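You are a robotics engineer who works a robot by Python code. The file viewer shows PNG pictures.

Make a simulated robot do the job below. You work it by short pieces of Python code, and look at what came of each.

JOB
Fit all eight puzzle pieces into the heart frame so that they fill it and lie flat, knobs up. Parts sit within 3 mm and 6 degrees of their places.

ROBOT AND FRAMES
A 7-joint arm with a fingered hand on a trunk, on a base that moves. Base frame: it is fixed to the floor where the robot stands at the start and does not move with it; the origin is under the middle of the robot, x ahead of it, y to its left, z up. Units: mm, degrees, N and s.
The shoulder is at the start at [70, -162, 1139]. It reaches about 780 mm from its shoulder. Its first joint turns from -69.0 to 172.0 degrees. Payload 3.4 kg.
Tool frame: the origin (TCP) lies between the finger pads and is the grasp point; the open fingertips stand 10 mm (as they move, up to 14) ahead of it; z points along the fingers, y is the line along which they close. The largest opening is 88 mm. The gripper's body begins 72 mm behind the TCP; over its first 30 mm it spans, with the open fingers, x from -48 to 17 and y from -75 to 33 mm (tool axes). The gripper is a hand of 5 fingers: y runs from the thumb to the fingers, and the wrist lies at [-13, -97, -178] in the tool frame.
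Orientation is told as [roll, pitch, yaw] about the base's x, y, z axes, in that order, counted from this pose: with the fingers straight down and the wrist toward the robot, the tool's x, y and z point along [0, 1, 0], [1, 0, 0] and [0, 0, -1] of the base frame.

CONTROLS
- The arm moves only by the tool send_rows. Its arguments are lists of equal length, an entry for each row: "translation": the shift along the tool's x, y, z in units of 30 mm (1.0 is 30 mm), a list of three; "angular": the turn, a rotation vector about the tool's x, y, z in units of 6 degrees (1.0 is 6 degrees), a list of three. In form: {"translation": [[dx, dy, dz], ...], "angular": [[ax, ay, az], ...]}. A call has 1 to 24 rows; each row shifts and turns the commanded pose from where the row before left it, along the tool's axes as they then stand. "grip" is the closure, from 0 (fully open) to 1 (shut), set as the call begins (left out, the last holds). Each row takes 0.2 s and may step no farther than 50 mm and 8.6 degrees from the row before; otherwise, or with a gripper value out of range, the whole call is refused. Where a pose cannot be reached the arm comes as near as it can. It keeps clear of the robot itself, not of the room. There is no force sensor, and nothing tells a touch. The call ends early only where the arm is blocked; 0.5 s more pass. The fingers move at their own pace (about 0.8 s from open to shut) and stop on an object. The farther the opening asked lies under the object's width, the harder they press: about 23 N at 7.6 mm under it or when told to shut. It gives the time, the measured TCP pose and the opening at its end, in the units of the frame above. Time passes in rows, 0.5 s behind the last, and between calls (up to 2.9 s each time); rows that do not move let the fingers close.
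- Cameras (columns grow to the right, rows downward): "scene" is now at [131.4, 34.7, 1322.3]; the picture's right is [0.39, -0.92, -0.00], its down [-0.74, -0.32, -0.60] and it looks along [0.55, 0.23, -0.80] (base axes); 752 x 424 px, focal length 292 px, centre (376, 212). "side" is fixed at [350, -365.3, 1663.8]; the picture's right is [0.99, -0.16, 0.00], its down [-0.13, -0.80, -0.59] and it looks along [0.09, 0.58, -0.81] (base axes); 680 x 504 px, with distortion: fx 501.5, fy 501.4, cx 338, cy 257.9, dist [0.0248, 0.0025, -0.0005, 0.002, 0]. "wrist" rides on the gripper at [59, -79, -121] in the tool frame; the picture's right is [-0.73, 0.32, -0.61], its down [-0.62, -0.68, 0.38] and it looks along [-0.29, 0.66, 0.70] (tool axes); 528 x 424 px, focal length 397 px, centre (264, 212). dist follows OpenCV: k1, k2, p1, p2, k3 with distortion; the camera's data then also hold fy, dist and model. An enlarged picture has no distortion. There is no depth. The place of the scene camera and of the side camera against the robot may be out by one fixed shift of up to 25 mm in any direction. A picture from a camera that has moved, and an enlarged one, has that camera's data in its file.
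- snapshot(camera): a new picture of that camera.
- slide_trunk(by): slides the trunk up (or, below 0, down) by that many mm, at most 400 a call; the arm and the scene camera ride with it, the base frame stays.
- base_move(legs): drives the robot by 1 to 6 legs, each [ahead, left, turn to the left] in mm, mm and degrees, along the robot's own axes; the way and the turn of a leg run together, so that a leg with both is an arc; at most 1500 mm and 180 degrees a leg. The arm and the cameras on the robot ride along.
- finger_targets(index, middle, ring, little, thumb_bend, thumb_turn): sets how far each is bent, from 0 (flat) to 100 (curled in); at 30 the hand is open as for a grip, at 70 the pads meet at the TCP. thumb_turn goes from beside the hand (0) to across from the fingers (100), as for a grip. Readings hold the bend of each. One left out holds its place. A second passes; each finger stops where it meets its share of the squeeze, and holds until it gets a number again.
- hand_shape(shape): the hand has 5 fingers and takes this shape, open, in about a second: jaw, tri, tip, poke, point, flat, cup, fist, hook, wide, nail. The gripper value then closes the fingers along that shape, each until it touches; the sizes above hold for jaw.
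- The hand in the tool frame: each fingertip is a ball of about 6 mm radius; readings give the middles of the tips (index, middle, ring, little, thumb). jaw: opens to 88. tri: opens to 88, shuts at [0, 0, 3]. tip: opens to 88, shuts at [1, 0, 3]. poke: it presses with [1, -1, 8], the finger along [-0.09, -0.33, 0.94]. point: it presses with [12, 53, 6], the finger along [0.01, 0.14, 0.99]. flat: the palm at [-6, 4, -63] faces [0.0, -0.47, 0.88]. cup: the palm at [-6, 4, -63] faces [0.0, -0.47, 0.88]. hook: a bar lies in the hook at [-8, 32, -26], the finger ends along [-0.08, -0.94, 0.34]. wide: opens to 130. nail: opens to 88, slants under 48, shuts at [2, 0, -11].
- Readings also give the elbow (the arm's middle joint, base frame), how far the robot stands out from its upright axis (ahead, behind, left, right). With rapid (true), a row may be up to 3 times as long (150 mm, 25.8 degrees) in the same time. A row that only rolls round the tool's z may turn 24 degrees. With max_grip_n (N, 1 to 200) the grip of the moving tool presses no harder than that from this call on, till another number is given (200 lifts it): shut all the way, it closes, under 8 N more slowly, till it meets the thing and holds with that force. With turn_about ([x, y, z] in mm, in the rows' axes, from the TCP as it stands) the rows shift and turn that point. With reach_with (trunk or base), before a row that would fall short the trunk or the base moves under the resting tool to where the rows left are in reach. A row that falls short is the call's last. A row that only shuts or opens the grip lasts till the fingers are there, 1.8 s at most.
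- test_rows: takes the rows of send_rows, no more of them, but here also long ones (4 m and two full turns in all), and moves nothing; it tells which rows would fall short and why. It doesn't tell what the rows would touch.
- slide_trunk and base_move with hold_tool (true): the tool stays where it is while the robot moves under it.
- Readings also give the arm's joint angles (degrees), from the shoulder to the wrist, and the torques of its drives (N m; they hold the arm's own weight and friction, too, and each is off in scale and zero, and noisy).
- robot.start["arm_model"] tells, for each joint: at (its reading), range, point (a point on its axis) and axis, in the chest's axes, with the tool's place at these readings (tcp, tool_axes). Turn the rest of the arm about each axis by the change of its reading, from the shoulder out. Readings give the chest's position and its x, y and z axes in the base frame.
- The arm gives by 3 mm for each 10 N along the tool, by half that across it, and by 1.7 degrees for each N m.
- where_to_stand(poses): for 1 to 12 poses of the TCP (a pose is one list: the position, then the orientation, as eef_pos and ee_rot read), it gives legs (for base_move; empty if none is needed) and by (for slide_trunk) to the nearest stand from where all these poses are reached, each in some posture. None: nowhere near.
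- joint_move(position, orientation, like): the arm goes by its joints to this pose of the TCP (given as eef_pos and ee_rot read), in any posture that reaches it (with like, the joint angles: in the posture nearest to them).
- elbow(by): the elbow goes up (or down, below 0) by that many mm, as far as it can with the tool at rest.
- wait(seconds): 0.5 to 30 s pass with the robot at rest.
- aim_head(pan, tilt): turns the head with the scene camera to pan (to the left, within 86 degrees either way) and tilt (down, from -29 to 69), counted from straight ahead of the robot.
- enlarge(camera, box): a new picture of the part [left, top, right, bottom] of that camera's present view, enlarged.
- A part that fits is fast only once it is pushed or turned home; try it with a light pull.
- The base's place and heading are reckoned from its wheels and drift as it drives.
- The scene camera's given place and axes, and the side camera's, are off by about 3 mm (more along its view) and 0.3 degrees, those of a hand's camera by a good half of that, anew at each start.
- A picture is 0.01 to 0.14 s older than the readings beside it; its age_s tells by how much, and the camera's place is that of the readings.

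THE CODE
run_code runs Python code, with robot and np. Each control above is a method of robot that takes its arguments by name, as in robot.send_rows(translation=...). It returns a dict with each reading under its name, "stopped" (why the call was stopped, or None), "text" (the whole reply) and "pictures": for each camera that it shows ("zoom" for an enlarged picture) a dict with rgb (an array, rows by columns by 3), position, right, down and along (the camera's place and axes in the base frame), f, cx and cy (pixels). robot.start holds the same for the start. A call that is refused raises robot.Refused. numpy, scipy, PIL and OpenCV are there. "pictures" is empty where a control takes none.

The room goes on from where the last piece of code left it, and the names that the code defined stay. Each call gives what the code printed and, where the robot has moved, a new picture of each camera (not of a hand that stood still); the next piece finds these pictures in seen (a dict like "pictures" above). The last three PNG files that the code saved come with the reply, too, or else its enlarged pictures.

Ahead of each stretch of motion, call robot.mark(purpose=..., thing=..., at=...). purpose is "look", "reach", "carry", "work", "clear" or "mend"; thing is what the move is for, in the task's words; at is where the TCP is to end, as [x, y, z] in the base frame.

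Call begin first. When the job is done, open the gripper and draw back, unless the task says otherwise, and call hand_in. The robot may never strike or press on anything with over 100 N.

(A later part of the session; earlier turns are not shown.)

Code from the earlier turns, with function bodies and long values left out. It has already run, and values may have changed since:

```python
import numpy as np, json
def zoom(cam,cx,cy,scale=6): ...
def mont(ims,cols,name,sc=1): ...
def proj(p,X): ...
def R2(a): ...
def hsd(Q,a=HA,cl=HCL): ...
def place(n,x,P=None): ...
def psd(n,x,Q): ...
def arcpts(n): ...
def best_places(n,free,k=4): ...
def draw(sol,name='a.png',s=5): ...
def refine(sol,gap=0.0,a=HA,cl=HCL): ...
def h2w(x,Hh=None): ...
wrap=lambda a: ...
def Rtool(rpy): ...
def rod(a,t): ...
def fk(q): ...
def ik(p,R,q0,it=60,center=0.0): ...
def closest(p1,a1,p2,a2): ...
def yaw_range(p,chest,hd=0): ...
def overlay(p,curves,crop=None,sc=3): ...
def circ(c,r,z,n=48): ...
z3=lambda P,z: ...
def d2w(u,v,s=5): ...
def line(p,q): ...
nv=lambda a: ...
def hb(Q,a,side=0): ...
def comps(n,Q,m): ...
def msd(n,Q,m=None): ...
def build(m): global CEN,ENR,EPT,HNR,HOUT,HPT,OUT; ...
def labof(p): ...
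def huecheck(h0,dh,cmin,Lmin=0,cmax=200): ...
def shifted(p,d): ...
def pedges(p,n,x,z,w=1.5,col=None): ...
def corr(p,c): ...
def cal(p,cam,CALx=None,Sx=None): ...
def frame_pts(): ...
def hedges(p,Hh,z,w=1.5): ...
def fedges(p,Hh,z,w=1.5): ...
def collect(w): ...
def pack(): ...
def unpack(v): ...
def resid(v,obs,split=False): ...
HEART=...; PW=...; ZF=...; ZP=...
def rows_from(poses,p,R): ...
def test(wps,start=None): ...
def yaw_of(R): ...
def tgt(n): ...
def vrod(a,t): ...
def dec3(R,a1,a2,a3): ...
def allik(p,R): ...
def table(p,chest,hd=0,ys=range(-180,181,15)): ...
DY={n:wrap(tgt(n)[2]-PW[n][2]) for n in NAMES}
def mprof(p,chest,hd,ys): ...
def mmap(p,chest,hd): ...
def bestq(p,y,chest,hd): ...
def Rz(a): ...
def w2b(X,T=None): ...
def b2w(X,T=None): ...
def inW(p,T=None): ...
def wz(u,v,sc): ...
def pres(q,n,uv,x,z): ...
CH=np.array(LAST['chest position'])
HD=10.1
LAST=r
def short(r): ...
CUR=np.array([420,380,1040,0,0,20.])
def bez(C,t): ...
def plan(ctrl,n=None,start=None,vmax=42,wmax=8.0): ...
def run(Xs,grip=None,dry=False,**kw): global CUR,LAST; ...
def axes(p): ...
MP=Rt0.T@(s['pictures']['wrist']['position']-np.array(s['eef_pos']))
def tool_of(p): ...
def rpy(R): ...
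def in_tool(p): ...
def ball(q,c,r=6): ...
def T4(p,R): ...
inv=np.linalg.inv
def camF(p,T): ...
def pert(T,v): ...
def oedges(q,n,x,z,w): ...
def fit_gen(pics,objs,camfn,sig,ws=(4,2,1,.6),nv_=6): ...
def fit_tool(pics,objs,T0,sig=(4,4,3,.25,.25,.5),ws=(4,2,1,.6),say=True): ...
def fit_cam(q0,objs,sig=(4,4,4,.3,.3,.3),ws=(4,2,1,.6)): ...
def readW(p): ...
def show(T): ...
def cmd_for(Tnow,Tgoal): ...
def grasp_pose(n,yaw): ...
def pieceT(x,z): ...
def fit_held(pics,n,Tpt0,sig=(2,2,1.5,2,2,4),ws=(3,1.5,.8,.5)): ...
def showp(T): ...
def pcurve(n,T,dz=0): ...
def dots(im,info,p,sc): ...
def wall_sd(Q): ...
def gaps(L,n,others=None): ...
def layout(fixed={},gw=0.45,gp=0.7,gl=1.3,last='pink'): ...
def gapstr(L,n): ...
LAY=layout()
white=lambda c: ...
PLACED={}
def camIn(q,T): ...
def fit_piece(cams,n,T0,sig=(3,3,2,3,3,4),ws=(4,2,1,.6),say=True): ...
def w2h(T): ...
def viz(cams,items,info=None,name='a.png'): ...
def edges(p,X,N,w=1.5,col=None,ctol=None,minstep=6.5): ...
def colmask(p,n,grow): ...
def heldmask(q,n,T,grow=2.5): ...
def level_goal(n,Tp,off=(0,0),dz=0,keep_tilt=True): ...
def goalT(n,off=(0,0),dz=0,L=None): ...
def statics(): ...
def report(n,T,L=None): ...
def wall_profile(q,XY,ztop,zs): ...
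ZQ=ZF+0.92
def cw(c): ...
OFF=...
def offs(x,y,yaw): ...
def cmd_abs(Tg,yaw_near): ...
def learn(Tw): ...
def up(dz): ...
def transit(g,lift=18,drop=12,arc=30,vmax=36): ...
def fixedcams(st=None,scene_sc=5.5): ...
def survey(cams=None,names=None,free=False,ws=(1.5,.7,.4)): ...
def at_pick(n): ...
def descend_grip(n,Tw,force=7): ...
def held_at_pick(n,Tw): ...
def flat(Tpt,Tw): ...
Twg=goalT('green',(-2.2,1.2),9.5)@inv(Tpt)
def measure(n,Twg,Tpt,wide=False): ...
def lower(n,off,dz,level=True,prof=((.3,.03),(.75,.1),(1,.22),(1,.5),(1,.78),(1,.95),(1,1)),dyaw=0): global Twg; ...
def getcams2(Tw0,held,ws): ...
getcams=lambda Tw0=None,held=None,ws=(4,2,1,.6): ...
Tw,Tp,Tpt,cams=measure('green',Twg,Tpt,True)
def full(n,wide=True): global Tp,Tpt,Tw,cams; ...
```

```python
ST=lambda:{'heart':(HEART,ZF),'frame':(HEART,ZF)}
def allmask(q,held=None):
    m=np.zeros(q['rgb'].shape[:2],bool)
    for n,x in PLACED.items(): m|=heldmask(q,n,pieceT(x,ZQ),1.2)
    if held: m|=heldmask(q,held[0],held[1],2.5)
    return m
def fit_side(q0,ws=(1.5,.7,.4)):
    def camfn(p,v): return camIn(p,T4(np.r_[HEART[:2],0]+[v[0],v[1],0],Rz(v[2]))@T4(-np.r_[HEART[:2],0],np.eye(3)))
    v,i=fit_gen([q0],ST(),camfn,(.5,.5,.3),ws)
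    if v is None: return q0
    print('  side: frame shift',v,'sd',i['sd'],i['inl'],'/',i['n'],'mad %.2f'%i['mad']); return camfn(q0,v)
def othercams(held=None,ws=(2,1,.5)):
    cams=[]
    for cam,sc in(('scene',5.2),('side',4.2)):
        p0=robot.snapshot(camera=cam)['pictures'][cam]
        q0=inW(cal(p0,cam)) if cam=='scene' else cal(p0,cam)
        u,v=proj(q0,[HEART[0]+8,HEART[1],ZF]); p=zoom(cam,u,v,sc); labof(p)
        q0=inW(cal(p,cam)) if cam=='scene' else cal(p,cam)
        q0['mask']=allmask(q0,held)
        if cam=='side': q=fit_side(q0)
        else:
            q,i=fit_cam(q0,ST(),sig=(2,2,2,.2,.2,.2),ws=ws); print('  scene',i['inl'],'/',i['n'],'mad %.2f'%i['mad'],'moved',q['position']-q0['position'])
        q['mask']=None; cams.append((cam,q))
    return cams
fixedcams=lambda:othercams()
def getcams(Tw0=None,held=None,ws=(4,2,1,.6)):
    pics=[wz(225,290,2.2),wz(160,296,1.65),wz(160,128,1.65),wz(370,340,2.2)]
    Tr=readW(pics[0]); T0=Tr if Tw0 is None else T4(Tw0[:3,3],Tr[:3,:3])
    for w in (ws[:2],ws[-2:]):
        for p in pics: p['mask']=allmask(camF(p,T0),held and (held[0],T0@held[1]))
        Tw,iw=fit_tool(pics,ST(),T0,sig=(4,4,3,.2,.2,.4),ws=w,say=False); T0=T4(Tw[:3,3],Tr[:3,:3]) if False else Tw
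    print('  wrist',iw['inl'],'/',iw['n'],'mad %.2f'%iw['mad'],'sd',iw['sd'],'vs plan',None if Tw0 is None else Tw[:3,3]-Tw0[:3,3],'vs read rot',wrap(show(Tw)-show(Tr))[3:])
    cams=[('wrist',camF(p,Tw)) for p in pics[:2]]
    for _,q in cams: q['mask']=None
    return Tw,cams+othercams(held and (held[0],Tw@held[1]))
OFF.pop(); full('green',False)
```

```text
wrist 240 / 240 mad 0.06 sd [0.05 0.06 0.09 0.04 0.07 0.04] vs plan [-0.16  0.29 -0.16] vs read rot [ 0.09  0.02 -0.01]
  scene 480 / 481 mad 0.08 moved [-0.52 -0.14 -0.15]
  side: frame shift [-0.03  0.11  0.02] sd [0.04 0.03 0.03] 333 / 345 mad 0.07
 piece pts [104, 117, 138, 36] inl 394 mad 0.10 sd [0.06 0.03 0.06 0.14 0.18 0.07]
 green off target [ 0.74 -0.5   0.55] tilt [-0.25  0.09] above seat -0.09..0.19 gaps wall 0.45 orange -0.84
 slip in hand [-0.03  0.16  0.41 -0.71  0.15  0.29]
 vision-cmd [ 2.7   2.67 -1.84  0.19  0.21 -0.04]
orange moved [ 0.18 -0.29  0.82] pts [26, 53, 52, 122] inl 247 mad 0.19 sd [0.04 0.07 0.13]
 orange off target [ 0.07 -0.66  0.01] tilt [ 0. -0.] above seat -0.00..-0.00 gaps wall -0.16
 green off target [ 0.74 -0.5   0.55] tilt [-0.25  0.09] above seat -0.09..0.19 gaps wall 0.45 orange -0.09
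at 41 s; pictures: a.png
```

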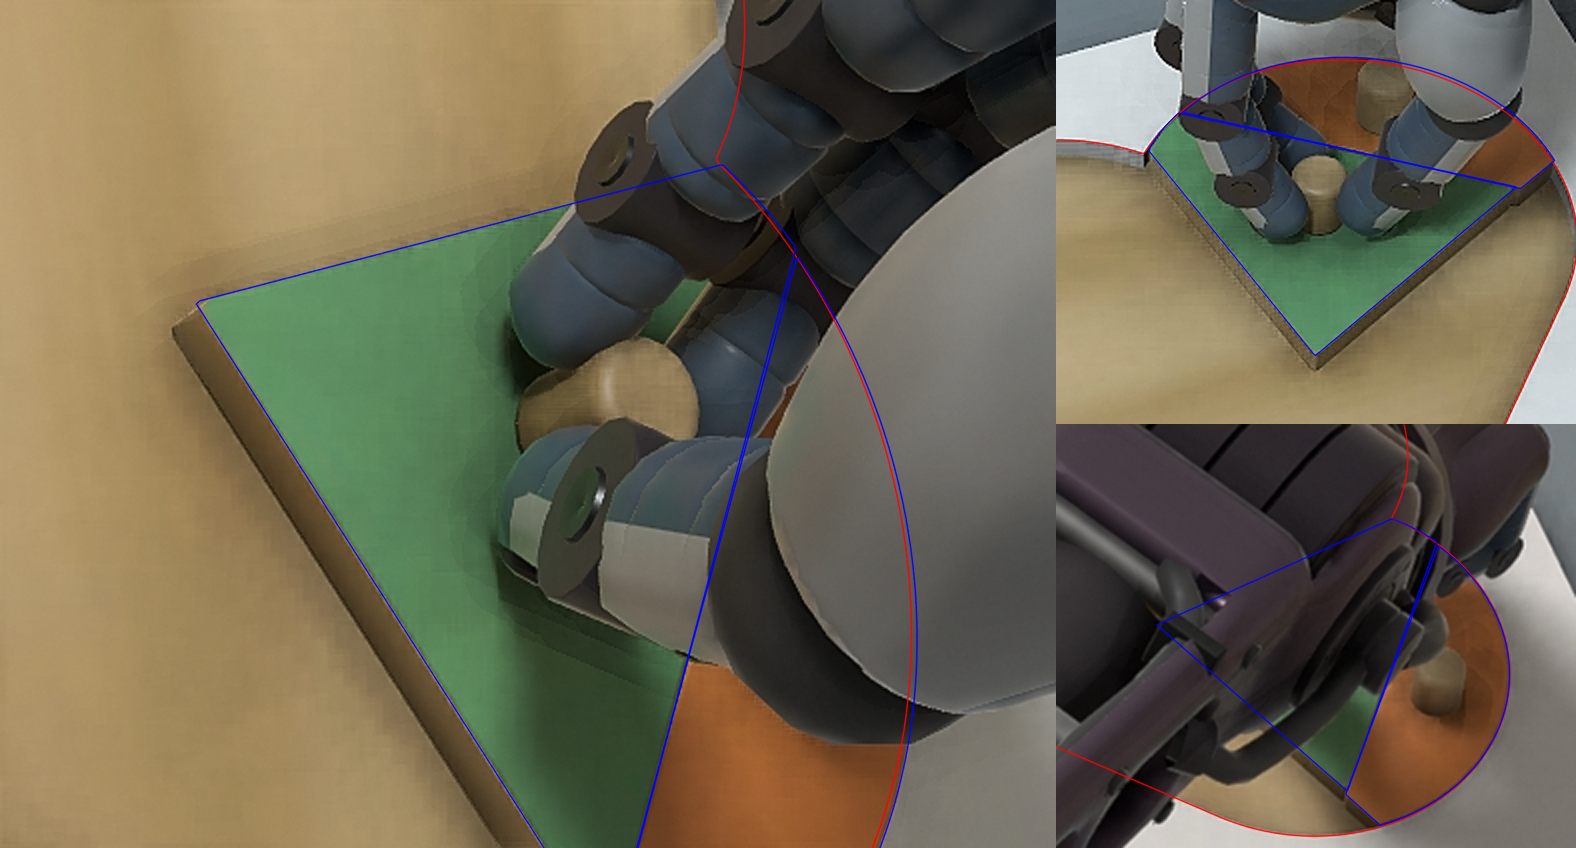

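```python
PLACED['green']=np.r_[Tp[:2,3],showp(Tp)[5]]
def test2(wps):
    poses=[]; c=CUR.copy()
    for w in wps:
        w=np.array([*w[:3],0,0,w[3]],float); k=max(1,int(np.ceil(abs(w[5]-c[5])/40)))
        for i in range(1,k+1): x=c+(w-c)*i/k; poses.append((x[:3],Rtool(x[3:])))
        c=w
    T,A=rows_from(poses,CUR[:3],Rtool(CUR[3:])); return short(robot.test_rows(translation=T,angular=A))
n='red'; t=w2b([*tgt(n)[:2],850]); a=w2b([*PW[n][:2],847])
for y in(-95,-85,-75,-65,-55):
    d=DY[n]+360
    print(y,round(y+d),bestq([*a[:2],850],y,CH,HD)[0].round(),bestq([*t[:2],853],y+d,CH,HD)[0].round(),test2([(*CUR[:2],885,CUR[5]),(*a[:2],885,y),(*a[:2],849,y),(*a[:2],880,y),(*t[:2],885,y+d+6),(*t[:2],850,y+d+6)]))
```

```text
-95 106 4.0 26.0 every row is in reach
-85 116 6.0 20.0 every row is in reach
-75 126 8.0 14.0 every row is in reach
-65 136 13.0 7.0 every row is in reach
-55 146 17.0 3.0 every row is in reach
at 41 s; pictures: scene, wrist, side
```

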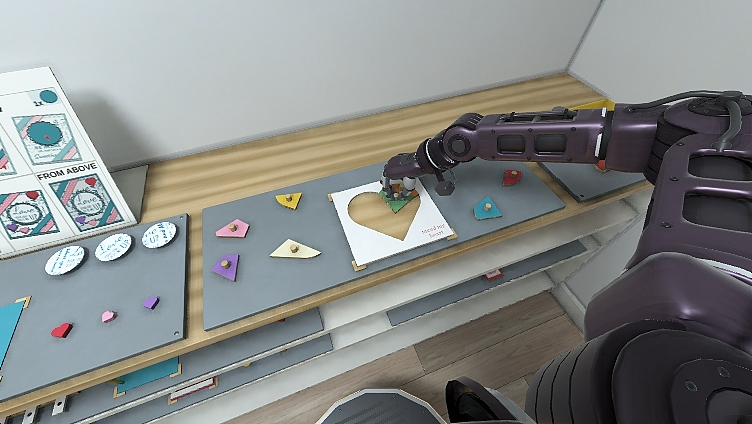

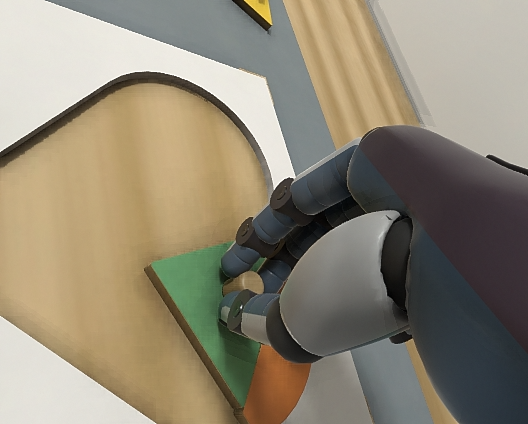

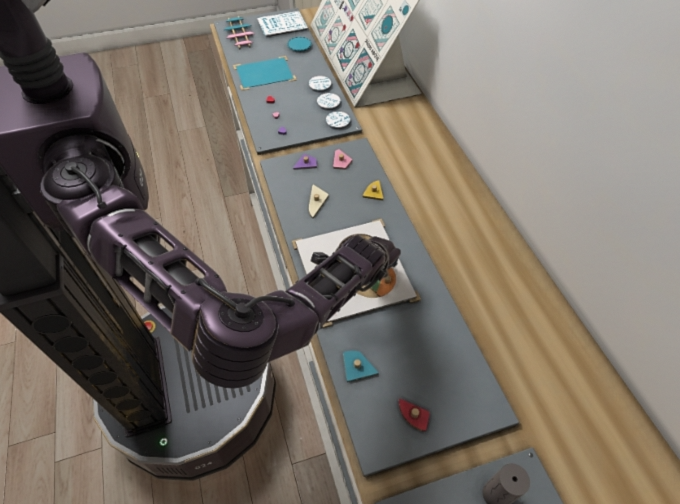

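```python
def plane_z(Tpt,x,y):
    nrm=Tpt[:3,2]; c=Tpt[:3,3]; return c[2]-(nrm[0]*(x-c[0])+nrm[1]*(y-c[1]))/nrm[2]
print(showp(Tpt),'piece top under thumb / fingers',plane_z(Tpt,0,-16),plane_z(Tpt,7,12),plane_z(Tpt,-7,12))
robot.mark(purpose='clear',thing='green puzzle piece',at=(CUR[:3]+[0,0,25]).tolist())
r=run([CUR+up(1.5)],grip=0.8); print(r['fingertips'])
```

```text
[  0.05   0.03  10.18 178.64  -2.27 137.75] piece top under thumb / fingers 9.4669568085102 10.612804448072211 10.800013089022336
cmd [494.17 168.19 854.28  -1.22  -2.8   57.37] got [493.4, 168.1, 854.9] [-1.1, -2.6, 57.3] w 11.7 t 42.0 stop None
[[8.6, 11.0, 3.6], [-7.8, 12.8, 3.3], [-21.2, -4.2, -54.1], [-30.8, -4.2, -58.1], [0.1, -12.9, 2.1]]
at 42 s; pictures: scene, wrist, side
```

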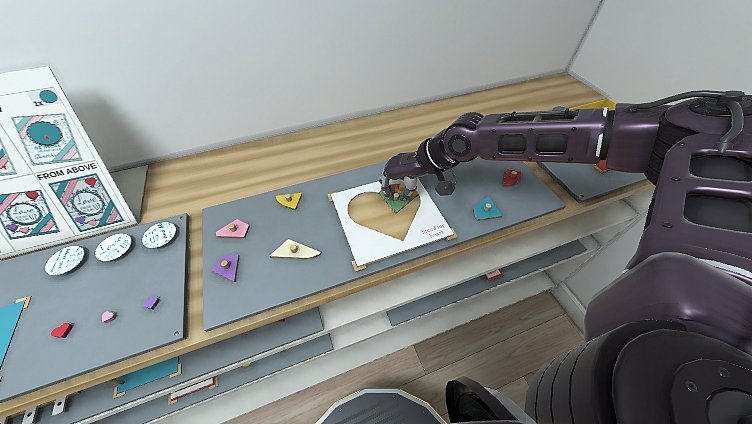

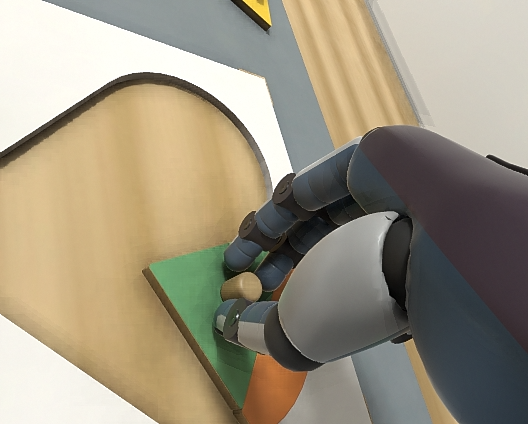

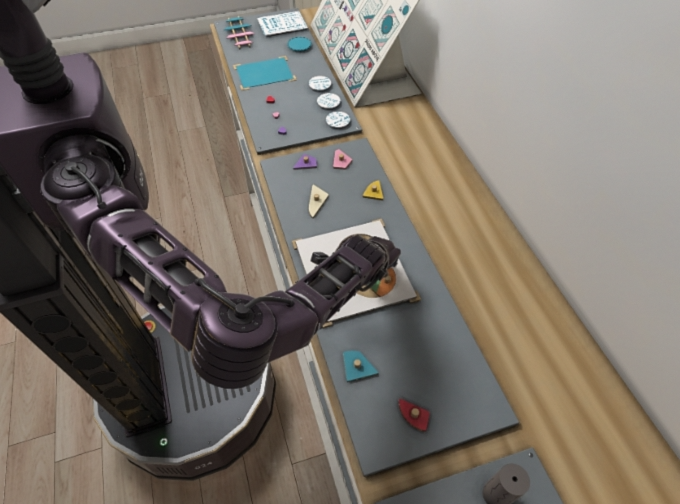

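```python
def after():
    global Tw,cams
    T0=Tw.copy(); T0[2,3]+=1.5
    Tw,cams=getcams(T0,ws=(2.5,1,.6)); survey(cams,ws=(2.5,1.2,.5)); viz(cams,[(m,pieceT(x,ZQ)) for m,x in list(PLACED.items())[::-1]])
after()
```

```text
wrist 239 / 240 mad 0.07 sd [0.05 0.06 0.09 0.04 0.07 0.04] vs plan [-0.25 -0.53 -0.58] vs read rot [ 0.06  0.03 -0.01]
  scene 470 / 472 mad 0.09 moved [-0.56 -0.12 -0.14]
  side: frame shift [-0.04  0.11  0.03] sd [0.04 0.03 0.03] 333 / 344 mad 0.07
orange moved [-0.19  0.18  0.55] pts [24, 50, 52, 120] inl 233 mad 0.28 sd [0.05 0.07 0.11]
green moved [-0.54 -0.85  0.24] pts [100, 112, 138, 38] inl 380 mad 0.12 sd [0.02 0.02 0.05]
 orange off target [-0.09 -0.46  0.55] tilt [ 0. -0.] above seat -0.00..-0.00 gaps wall -0.13 green -0.13
 green off target [ 0.08 -1.26  0.78] tilt [0. 0.] above seat -0.00..0.00 gaps wall 1.39 orange -0.13
at 42 s; pictures: a.png
```

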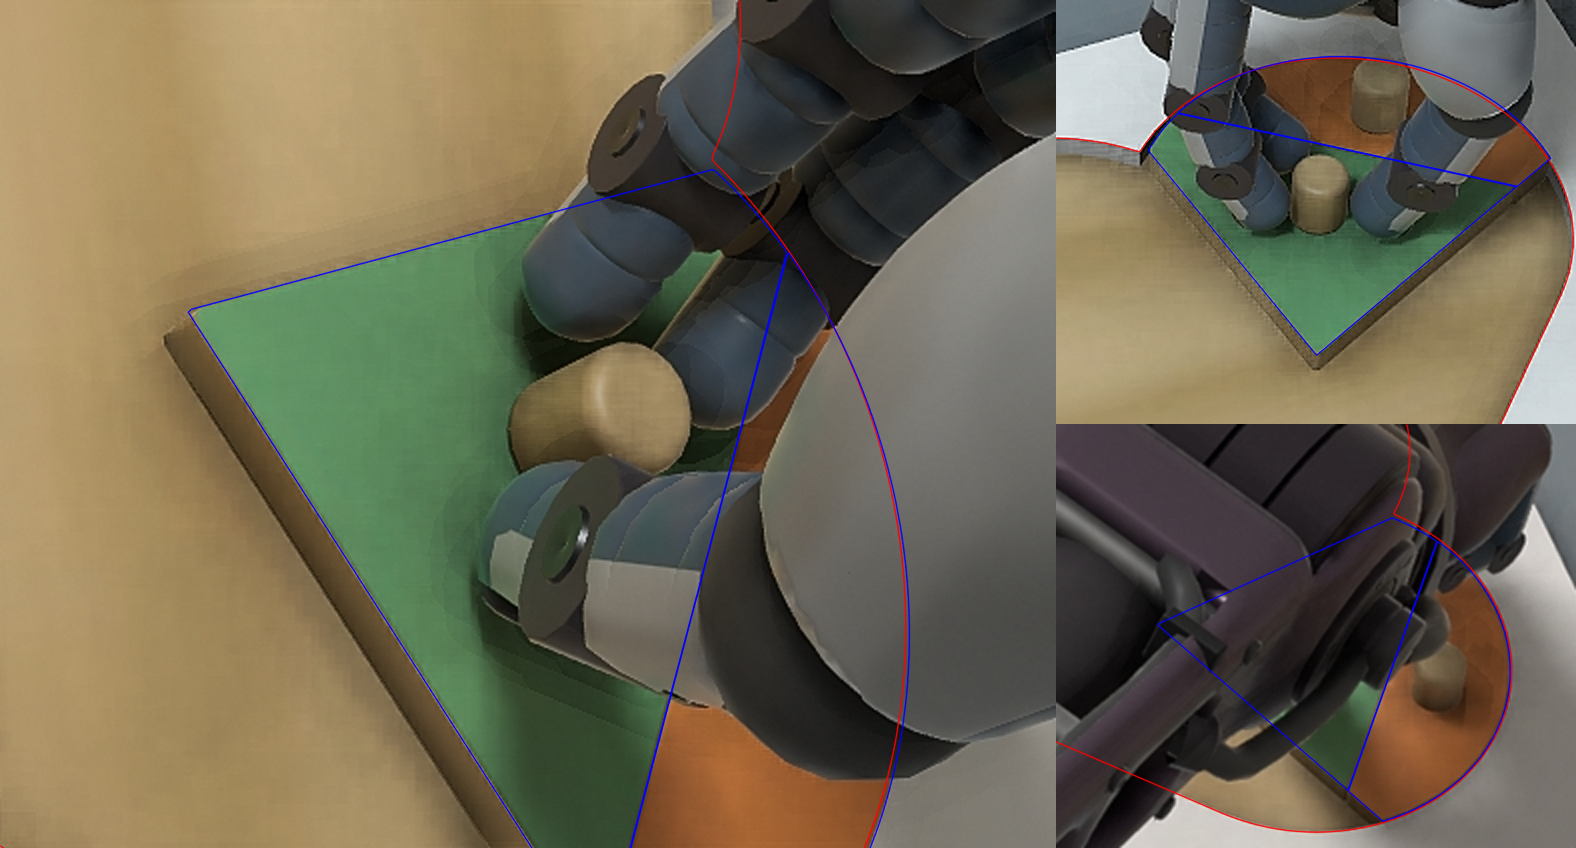

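```python
GP=np.array([0.2,0.2,12.7])
def reach(n,yaw,grip=0.72,above=4,arc=22,lift=20,**kw):
    g=cmd_abs(grasp_pose(n,yaw),yaw)+up(above); print(g)
    Xs=transit(g,lift=lift,drop=14,arc=arc); print(len(Xs),'top z',Xs[:,2].max())
    if len(Xs)>24:
        Xs=np.vstack([[CUR+up(lift*.2),CUR+up(lift*.55)],plan([CUR+up(lift+arc),g+up(14+arc),g+up(14)],start=CUR+up(lift*.55),n=19),[g+up(14*f) for f in(.45,.12,0)]])
    t=run(Xs,dry=True); print(t)
    if 'every row' not in t: return
    robot.mark(purpose='reach',thing=n+' puzzle piece',at=(g[:3]-[0,0,above]).tolist())
    r=run(Xs,grip=grip,**kw); print(r['fingertips'],r['joint angles'])
reach('red',-77)
```

```text
[ 505.64 -111.32  855.65   -0.16    0.08  -77.21]
26 top z 887.3413632330652
every row is in reach
cmd [ 505.64 -111.32  855.65   -0.16    0.08  -77.21] got [505.2, -110.7, 855.1] [-0.2, -0.1, -77.2] w 24.9 t 47.3 stop None
[[6.6, 18.0, 2.9], [-7.2, 17.7, 2.9], [-21.3, -5.4, -46.4], [-31.5, -6.7, -52.0], [0.6, -18.8, 2.2]] [93.9, 71.6, -117.3, 88.3, 55.3, -79.2, 114.7]
at 47 s; pictures: scene, wrist, side
```

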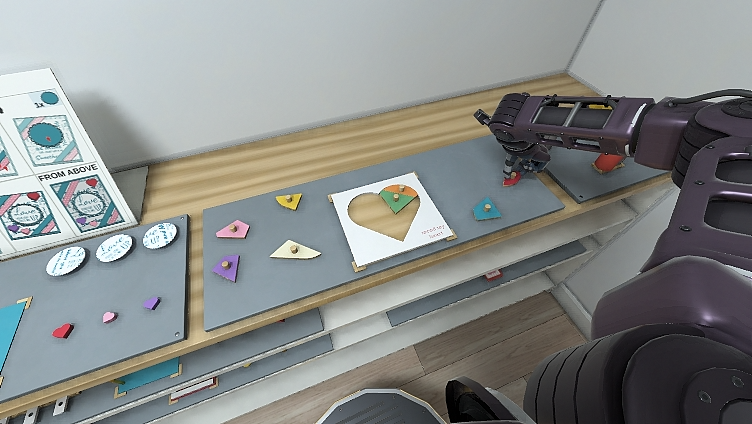

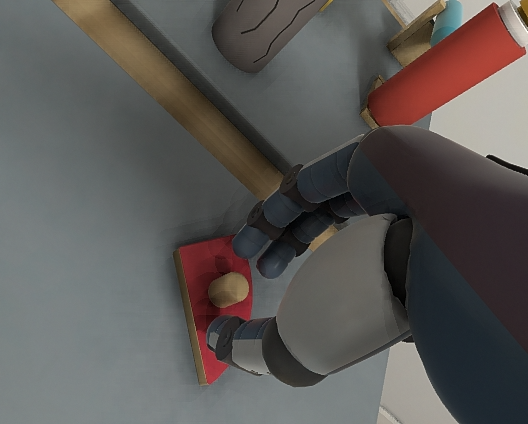

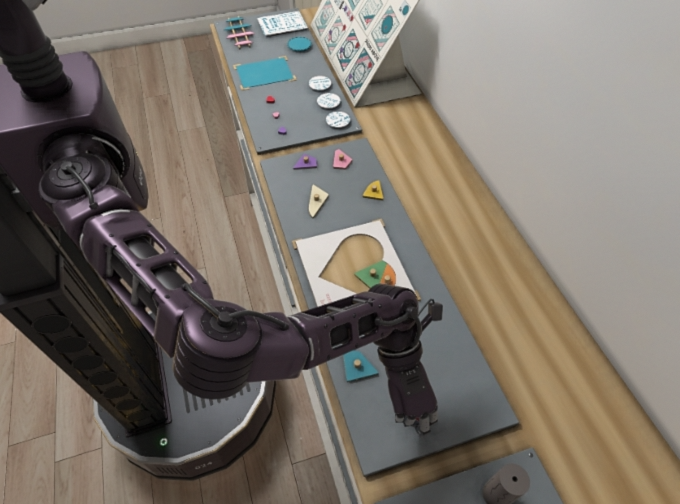

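```python
cs,Ts=survey()
Tw=at_pick('red'); learn(Tw)
```

```text
scene 518 / 518 mad 0.07 moved [-0.54 -0.09 -0.09]
  side: frame shift [-0.03  0.09  0.01] sd [0.03 0.04 0.03] 437 / 437 mad 0.12
orange moved [0.28 0.49 0.21] pts [154, 103] inl 250 mad 0.29 sd [0.06 0.1  0.13]
green moved [-0.12 -0.01 -0.01] pts [187, 159] inl 344 mad 0.07 sd [0.03 0.03 0.08]
 orange off target [ 0.26 -0.02  0.76] tilt [ 0. -0.] above seat 0.00..0.00 gaps wall 0.14 green 0.11
 green off target [-0.04 -1.25  0.78] tilt [-0. -0.] above seat 0.00..0.00 gaps wall 1.49 orange 0.11
 fit ['red', 'frame'] d [-2.25 -0.35  0.27 -0.08  0.05 -0.06] sd [0.06 0.1  0.17 0.13 0.13 0.1 ] n 112 / 112 mad 0.09
knob foot in tool [ 2.57  0.27 16.96] tool [ 505.24 -109.15  853.74   -0.33   -0.31  -77.11]
 vision-cmd [ 1.73 -0.2  -1.91 -0.17 -0.39 -0.07]
at 47 s; pictures: b.png
```

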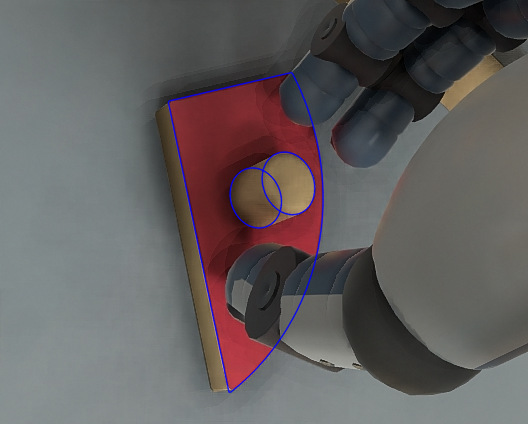

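```python
rayT=-MP/np.linalg.norm(MP); print(rayT)
ims=[]
for cam in('scene','side'):
    p0=robot.snapshot(camera=cam)['pictures'][cam]; f_=(lambda p:inW(cal(p,cam))) if cam=='scene' else (lambda p:cal(p,cam))
    u,v=proj(f_(p0),[*PW['red'][:2],ZP+8]); p=zoom(cam,u,v,6); labof(p)
    q,i=fit_cam(f_(p),{n:(PW[n],ZP) for n in('red','blue')},sig=(2,2,2,.05,.05,.05),ws=(2,1,.5)); print(i['inl'],i['mad'])
    ft=np.array(LAST['fingertips'])[[0,1,4]]
    cur=[(ball(q,c),(255,0,0)) for c in ft@Tw[:3,:3].T+Tw[:3,3]]+[(ball(q,c),(0,255,0)) for c in (ft-2.8*rayT)@Tw[:3,:3].T+Tw[:3,3]]
    u,v=proj(q,[*PW['red'][:2],ZP+12]).astype(int); ims.append(overlay(q,cur,(u-90,v-100,u+90,v+100),5))
mont(ims,2,'a.png')
```

```text
[-0.38  0.51  0.77]
174 0.1023008865623308
33 0.024926702694210177
at 47 s; pictures: a.png
```

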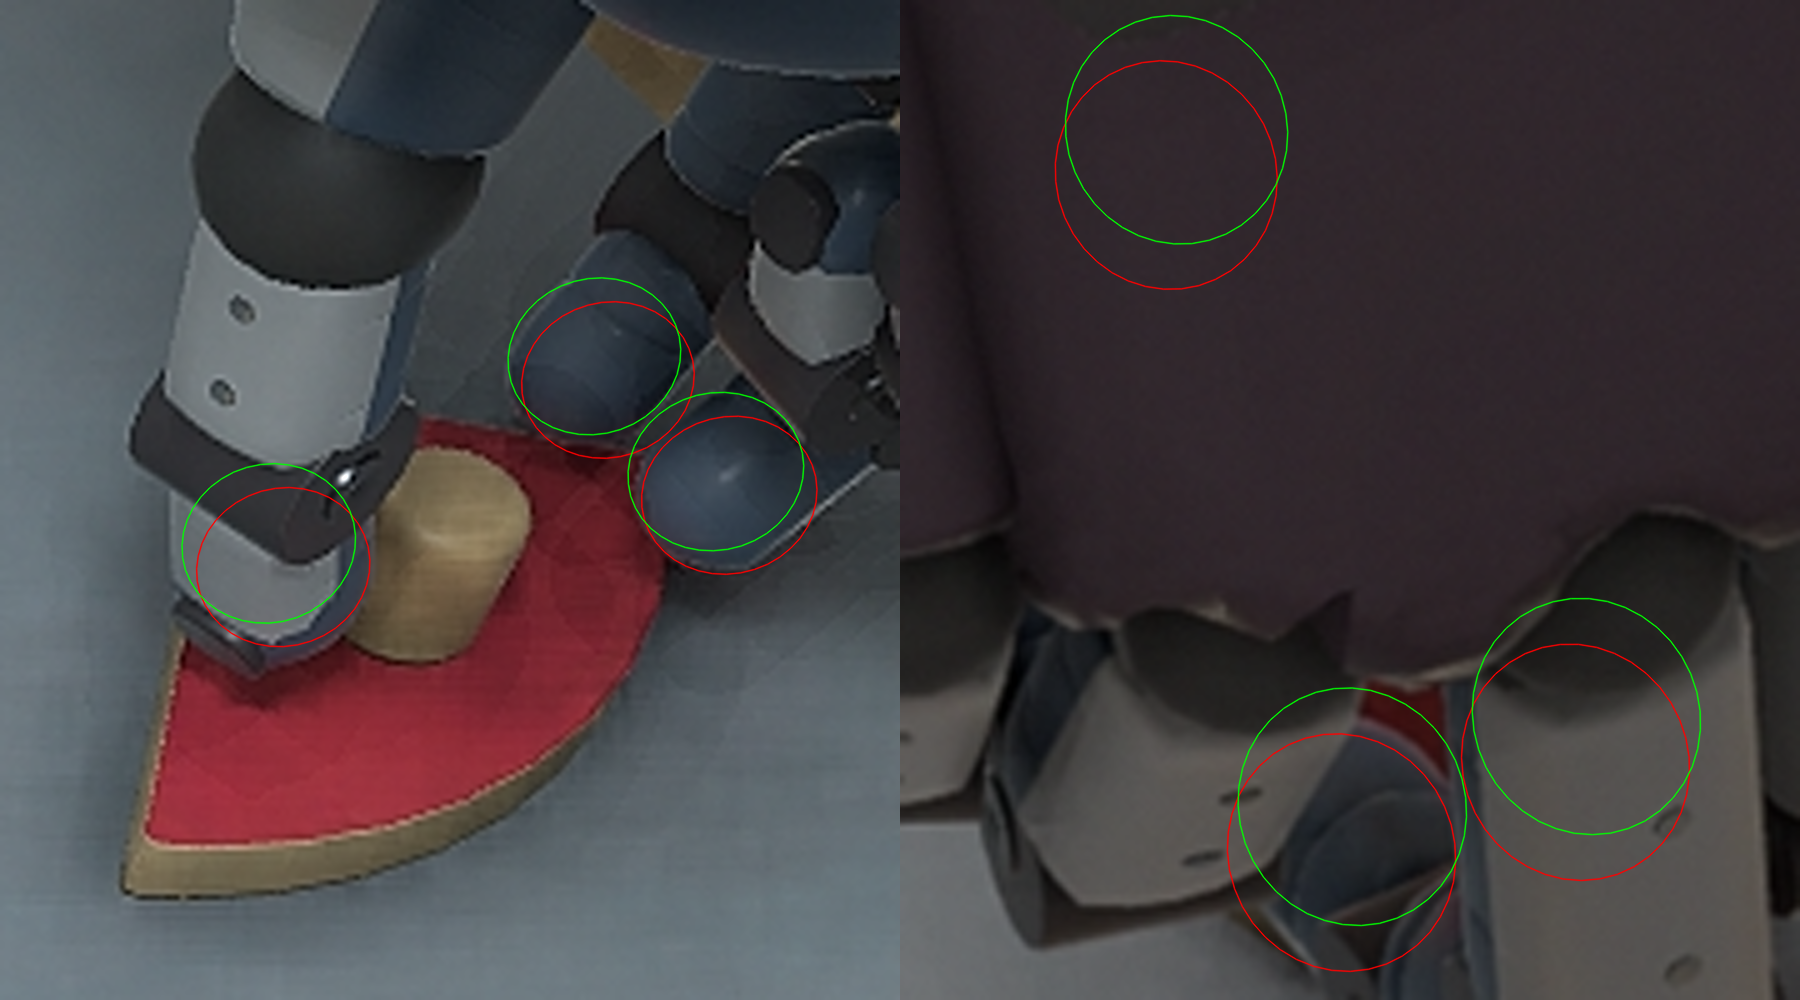

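```python
GP=np.array([0.2,-0.2,12.0])
Tw=descend_grip('red',Tw,force=5)
```

```text
corr [ 2.39  0.03 -4.97 -0.    0.    0.  ]
cmd [ 508.03 -111.29  850.68   -0.16    0.08  -77.21] got [506.6, -110.8, 850.5] [-0.2, -0.1, -77.2] w 24.9 t 48.3 stop None
 fit ['red', 'frame'] d [ 0.41 -0.47 -0.25 -0.06  0.05  0.02] sd [0.06 0.11 0.17 0.13 0.13 0.12] n 81 / 84 mad 0.08
knob foot in tool [-0.08 -0.76 11.75]
cmd [ 508.03 -111.29  850.68   -0.16    0.08  -77.21] got [506.7, -110.8, 850.7] [-0.2, -0.2, -77.2] w 4.9 t 49.9 stop None
[[7.2, 8.7, 3.4], [-7.4, 8.6, 4.0], [-21.0, -6.1, -48.8], [-30.0, -6.5, -54.0], [0.8, -10.4, 1.8]]
at 50 s; pictures: scene, wrist, side, 290_zoom.png, 291_zoom.png
```

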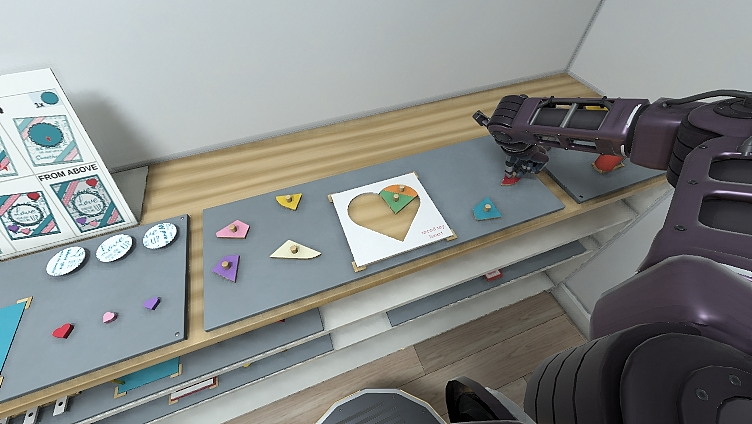

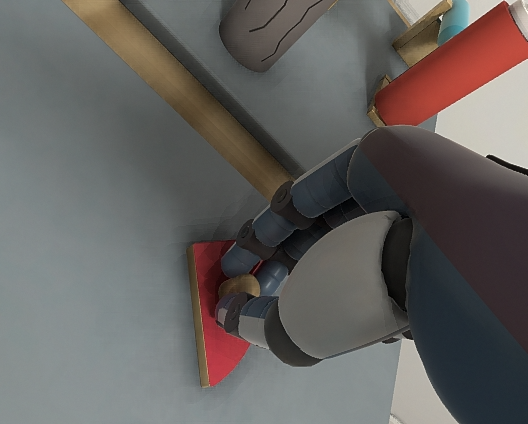

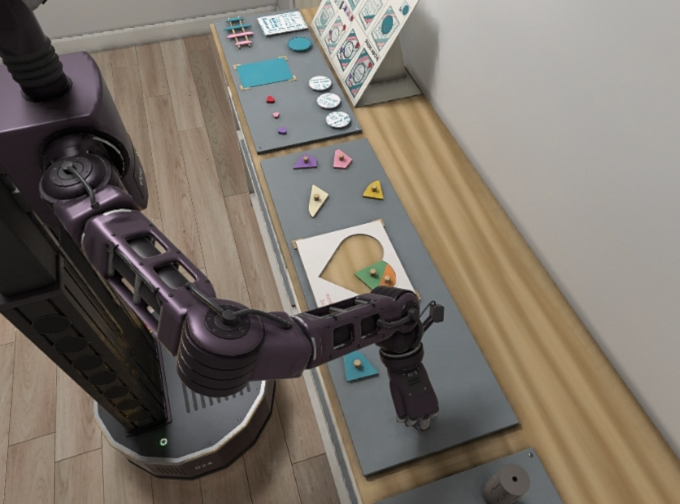

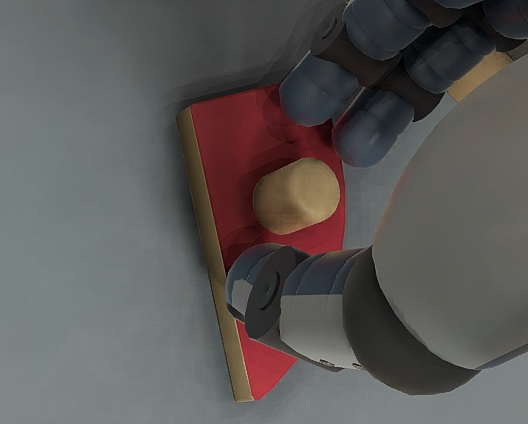

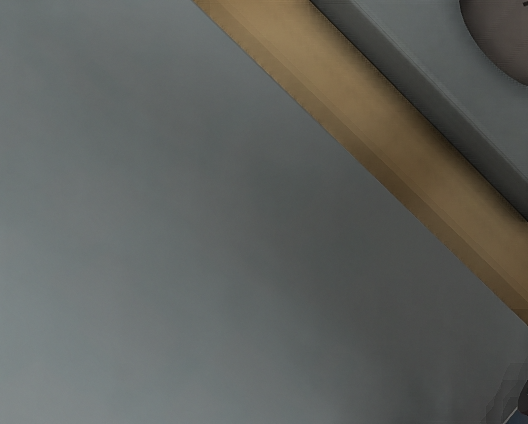

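```python
Tpt=held_at_pick('red',Tw); print(showp(Tpt))
LAY0={k:v.copy() for k,v in LAY.items()}
def plan_carry(n,off,yaw_near,dz=9.5,arc=20,creep=3.5,lift=14):
    global Twg
    T=Tw@Tpt; T=T4(T[:3,3],Rz(creep)@T[:3,:3]); Tq=inv(Tw)@T
    Twg=goalT(n,off,dz)@inv(Tq); g=cmd_abs(Twg,yaw_near); print(g)
    Xs=transit(g,lift=lift,drop=10,arc=arc); print(len(Xs),np.round(Xs[:,[0,1,2,5]],0).astype(int).tolist())
    return g,Xs,Tq
g,Xs,Tq=plan_carry('red',(-1.6,-1.6),125)
def dry_long(Xs):
    X=Xs[np.unique(np.r_[np.linspace(0,len(Xs)-1,min(24,len(Xs))).round().astype(int)])]
    T,A=rows_from([(x[:3],Rtool(x[3:])) for x in X],CUR[:3],Rtool(CUR[3:])); return short(robot.test_rows(translation=T,angular=A))
print(dry_long(Xs))
```

```text
held [ 0.52 -0.12  0.16 -0.45 -0.02 -6.5 ] inl 167 171 mad 0.11 sd [0.03 0.06 0.07 0.26 0.26 0.11]
[   0.4    -0.53   11.59  179.03   -0.12 -148.4 ]
[499.23 252.09 863.24  -0.62  -0.77 127.15]
35 [[508, -111, 853, -77], [508, -111, 858, -77], [508, -107, 863, -75], [508, -99, 866, -70], [507, -86, 870, -63], [507, -72, 872, -55], [507, -59, 874, -48], [506, -45, 876, -40], [506, -32, 877, -32], [506, -18, 878, -25], [505, -4, 879, -17], [505, 9, 880, -9], [505, 23, 881, -2], [504, 36, 882, 6], [504, 50, 882, 13], [504, 64, 883, 21], [503, 77, 883, 29], [503, 91, 884, 36], [503, 104, 884, 44], [502, 118, 884, 52], [502, 132, 884, 59], [502, 145, 884, 67], [501, 159, 884, 75], [501, 172, 884, 82], [501, 186, 883, 90], [501, 200, 883, 98], [500, 213, 882, 105], [500, 227, 881, 113], [500, 239, 879, 120], [499, 248, 877, 125], [499, 252, 873, 127], [499, 252, 869, 127], [499, 252, 866, 127], [499, 252, 864, 127], [499, 252, 863, 127]]
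every row is in reach
at 50 s; pictures: scene, wrist, side, 294_zoom.png, 296_zoom.png, 297_zoom.png
```

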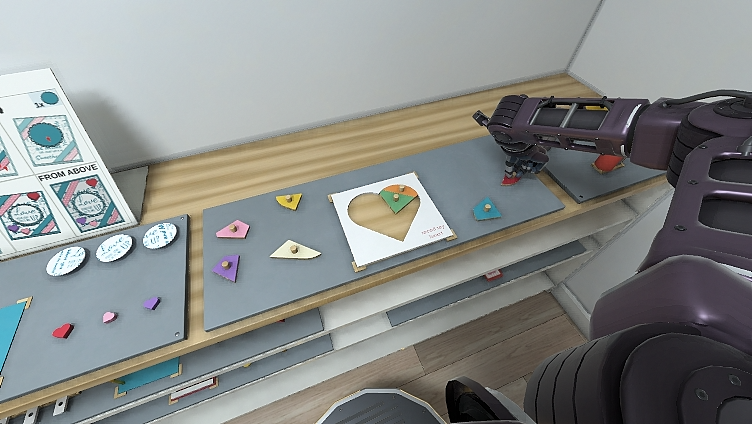

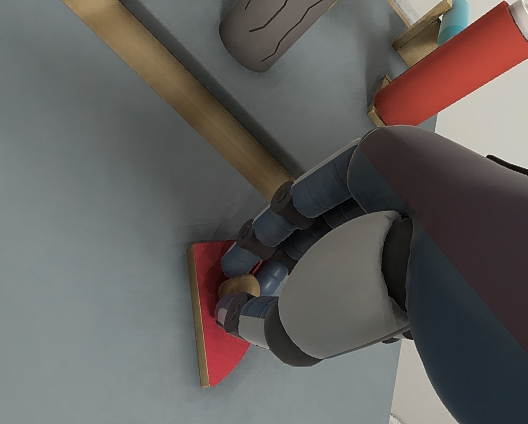

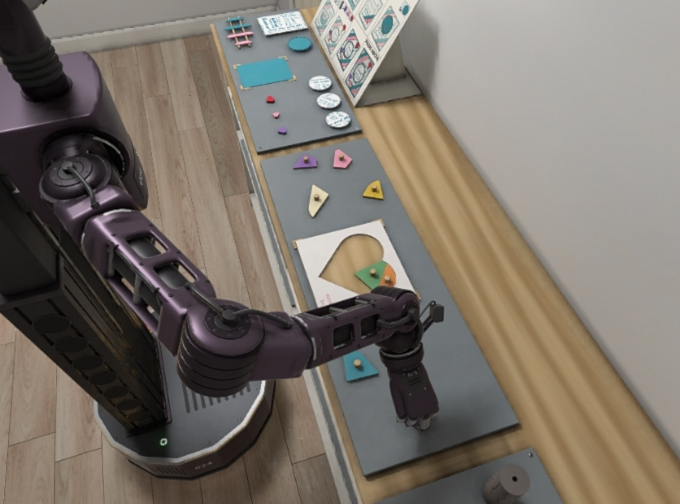

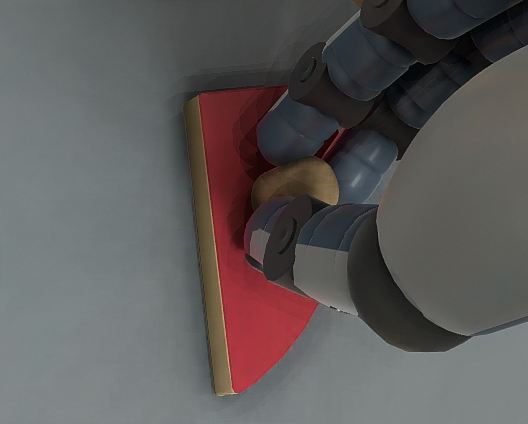

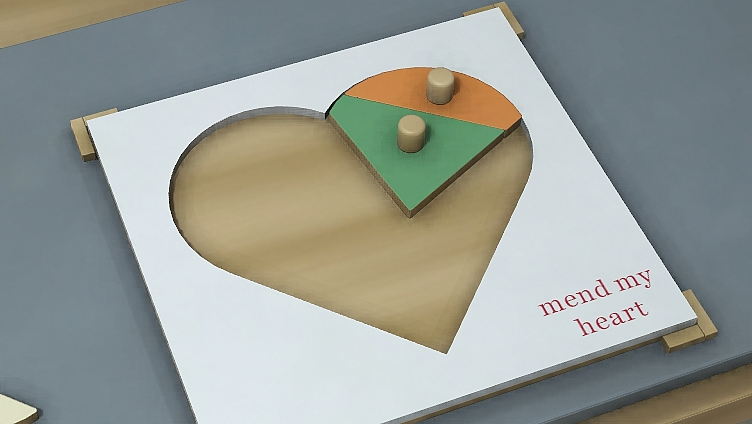

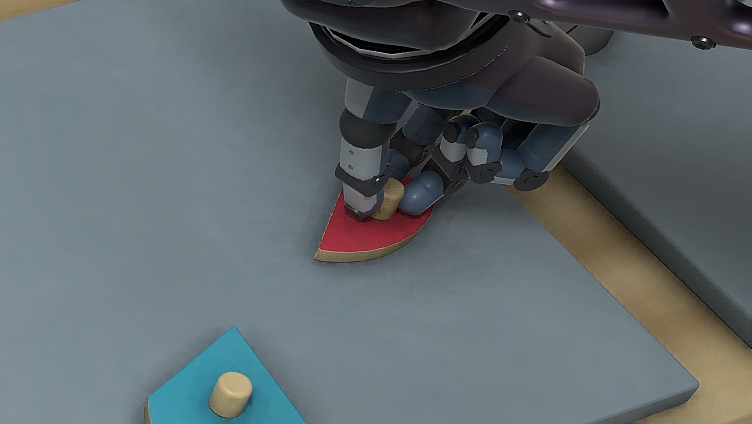

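```python
def transit24(g,lift=14,drop=10,arc=30):
    first=[CUR+up(lift*.25),CUR+up(lift*.7)]
    return np.vstack([first,plan([CUR+up(lift+arc),g+up(drop+arc),g+up(drop)],start=first[-1],n=19),[g+up(drop*f) for f in(.45,.12,0)]])
Xs=transit24(g,arc=32); print(np.abs(np.diff(Xs,axis=0)).max(0),Xs[:,2].round())
robot.mark(purpose='carry',thing='red puzzle piece',at=(g[:3]-[0,0,9.5]).tolist())
r=run(Xs,rapid=True); print(r['fingertips'],r['joint angles']); Tpt=Tq
```

```text
[ 0.53 21.73  8.07  0.03  0.05 12.22] [854. 860. 869. 874. 879. 883. 886. 888. 890. 891. 892. 893. 893. 893. 893. 892. 890. 888. 885. 880. 873. 868. 864. 863.]
cmd [499.23 252.09 863.24  -0.62  -0.77 127.15] got [500.2, 252.3, 863.5] [-0.7, -0.8, 127.2] w 5.3 t 55.1 stop None
[[7.8, 6.9, 2.8], [-7.3, 7.7, 2.7], [-20.7, -5.1, -53.1], [-31.1, -5.3, -58.0], [0.2, -9.0, 2.8]] [85.0, 38.4, -103.1, 68.4, 131.5, -74.7, -98.4]
at 55 s; pictures: scene, wrist, side
```

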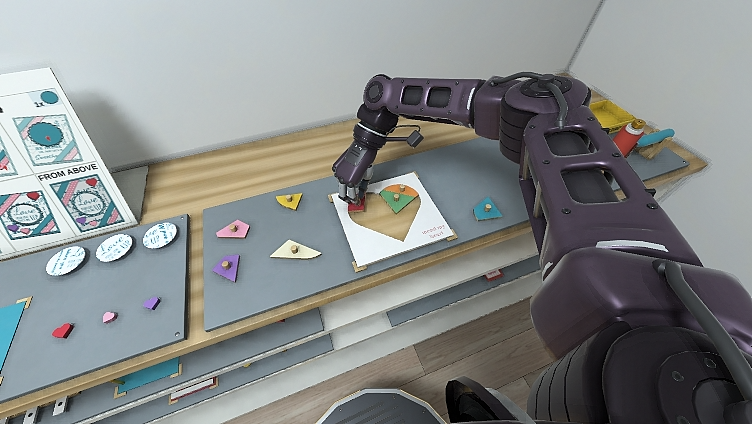

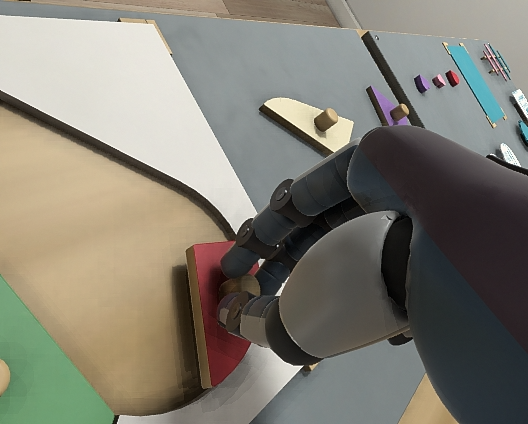

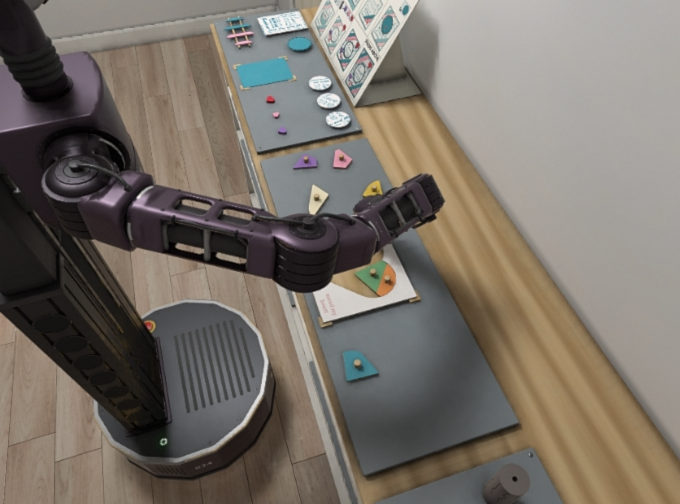

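```python
Tw,Tp,Tpt,cams=measure('red',Twg,Tpt,True)
```

```text
wrist 270 / 270 mad 0.08 sd [0.07 0.16 0.1  0.08 0.06 0.06] vs plan [-0.05  1.16 -1.03] vs read rot [-0.03 -0.03  0.01]
  scene 425 / 425 mad 0.08 moved [-0.56 -0.01 -0.18]
  side: frame shift [-0.    0.1   0.04] sd [0.04 0.04 0.04] 234 / 236 mad 0.05
 piece pts [92, 91, 76] inl 256 mad 0.07 sd [0.03 0.06 0.09 0.19 0.24 0.16]
 red off target [-1.19 -0.63 -2.82] tilt [0.29 2.8 ] above seat 7.12..9.16 gaps wall 0.40
 slip in hand [-0.12 -0.32  0.3  -2.92 -0.64  3.02]
 vision-cmd [ 1.22  3.12 -2.49 -0.12 -0.09  0.12]
at 55 s; pictures: a.png
```

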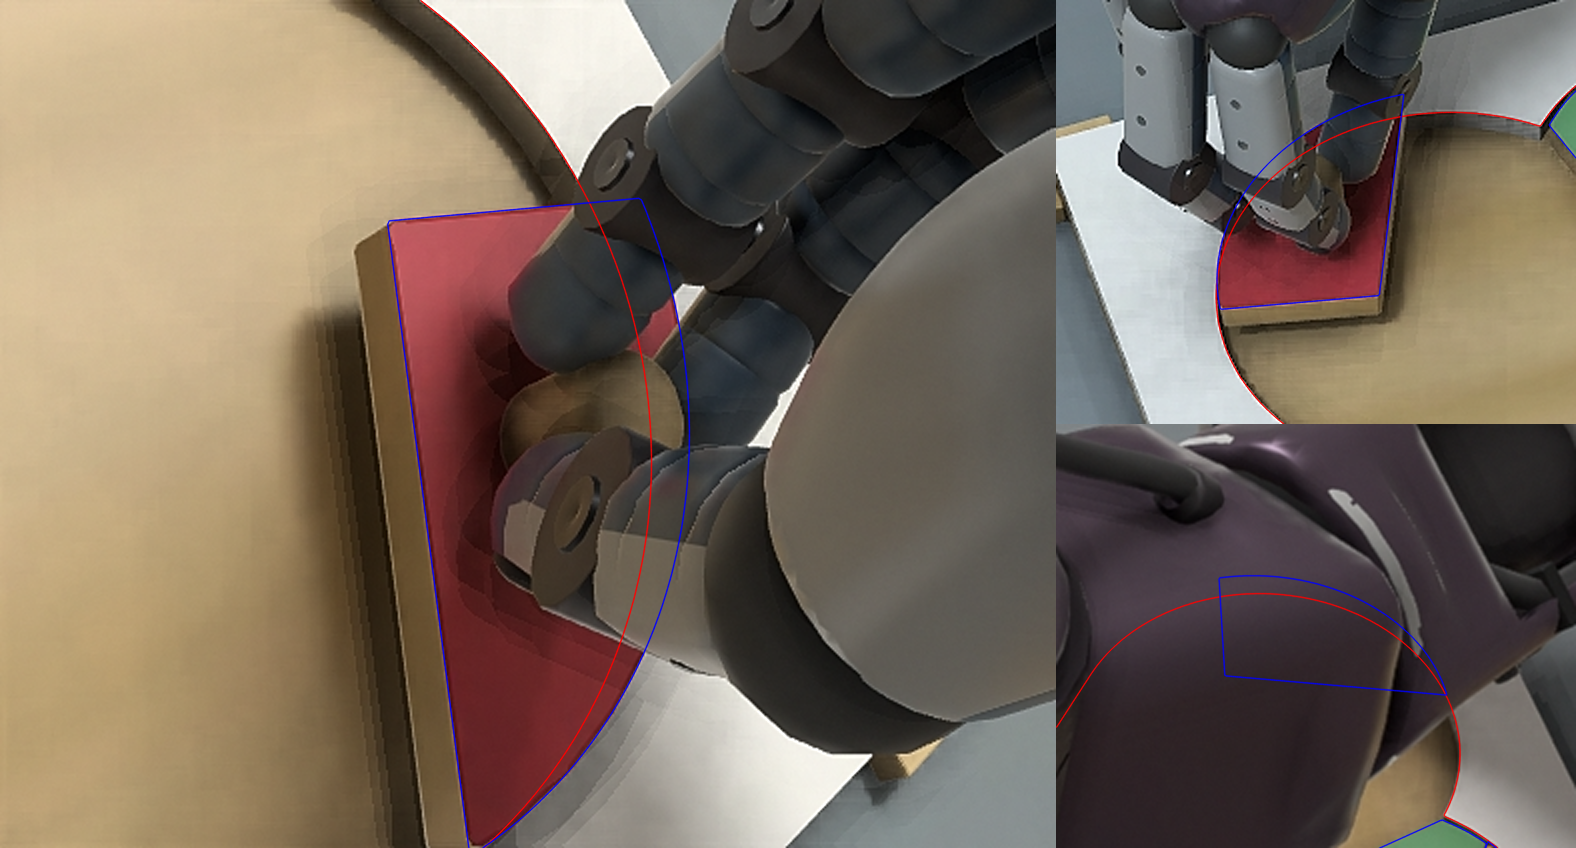

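```python
lower('red',(-0.9,-0.7),1.3)
```

```text
move [ 0.23 -0.63 -6.85 -1.93 -2.06  2.86]
cmd [499.46 251.47 856.39  -2.55  -2.83 130.01] got [498.9, 251.7, 856.0] [-2.8, -2.7, 129.8] w 5.3 t 56.6 stop None
[83.0, 38.5, -101.4, 66.8, 132.4, -75.9, -103.4] [[7.8, 6.9, 2.8], [-7.3, 7.7, 2.7], [-20.7, -5.1, -53.1], [-31.1, -5.3, -58.0], [0.2, -9.0, 2.8]]
at 57 s; pictures: scene, wrist, side
```

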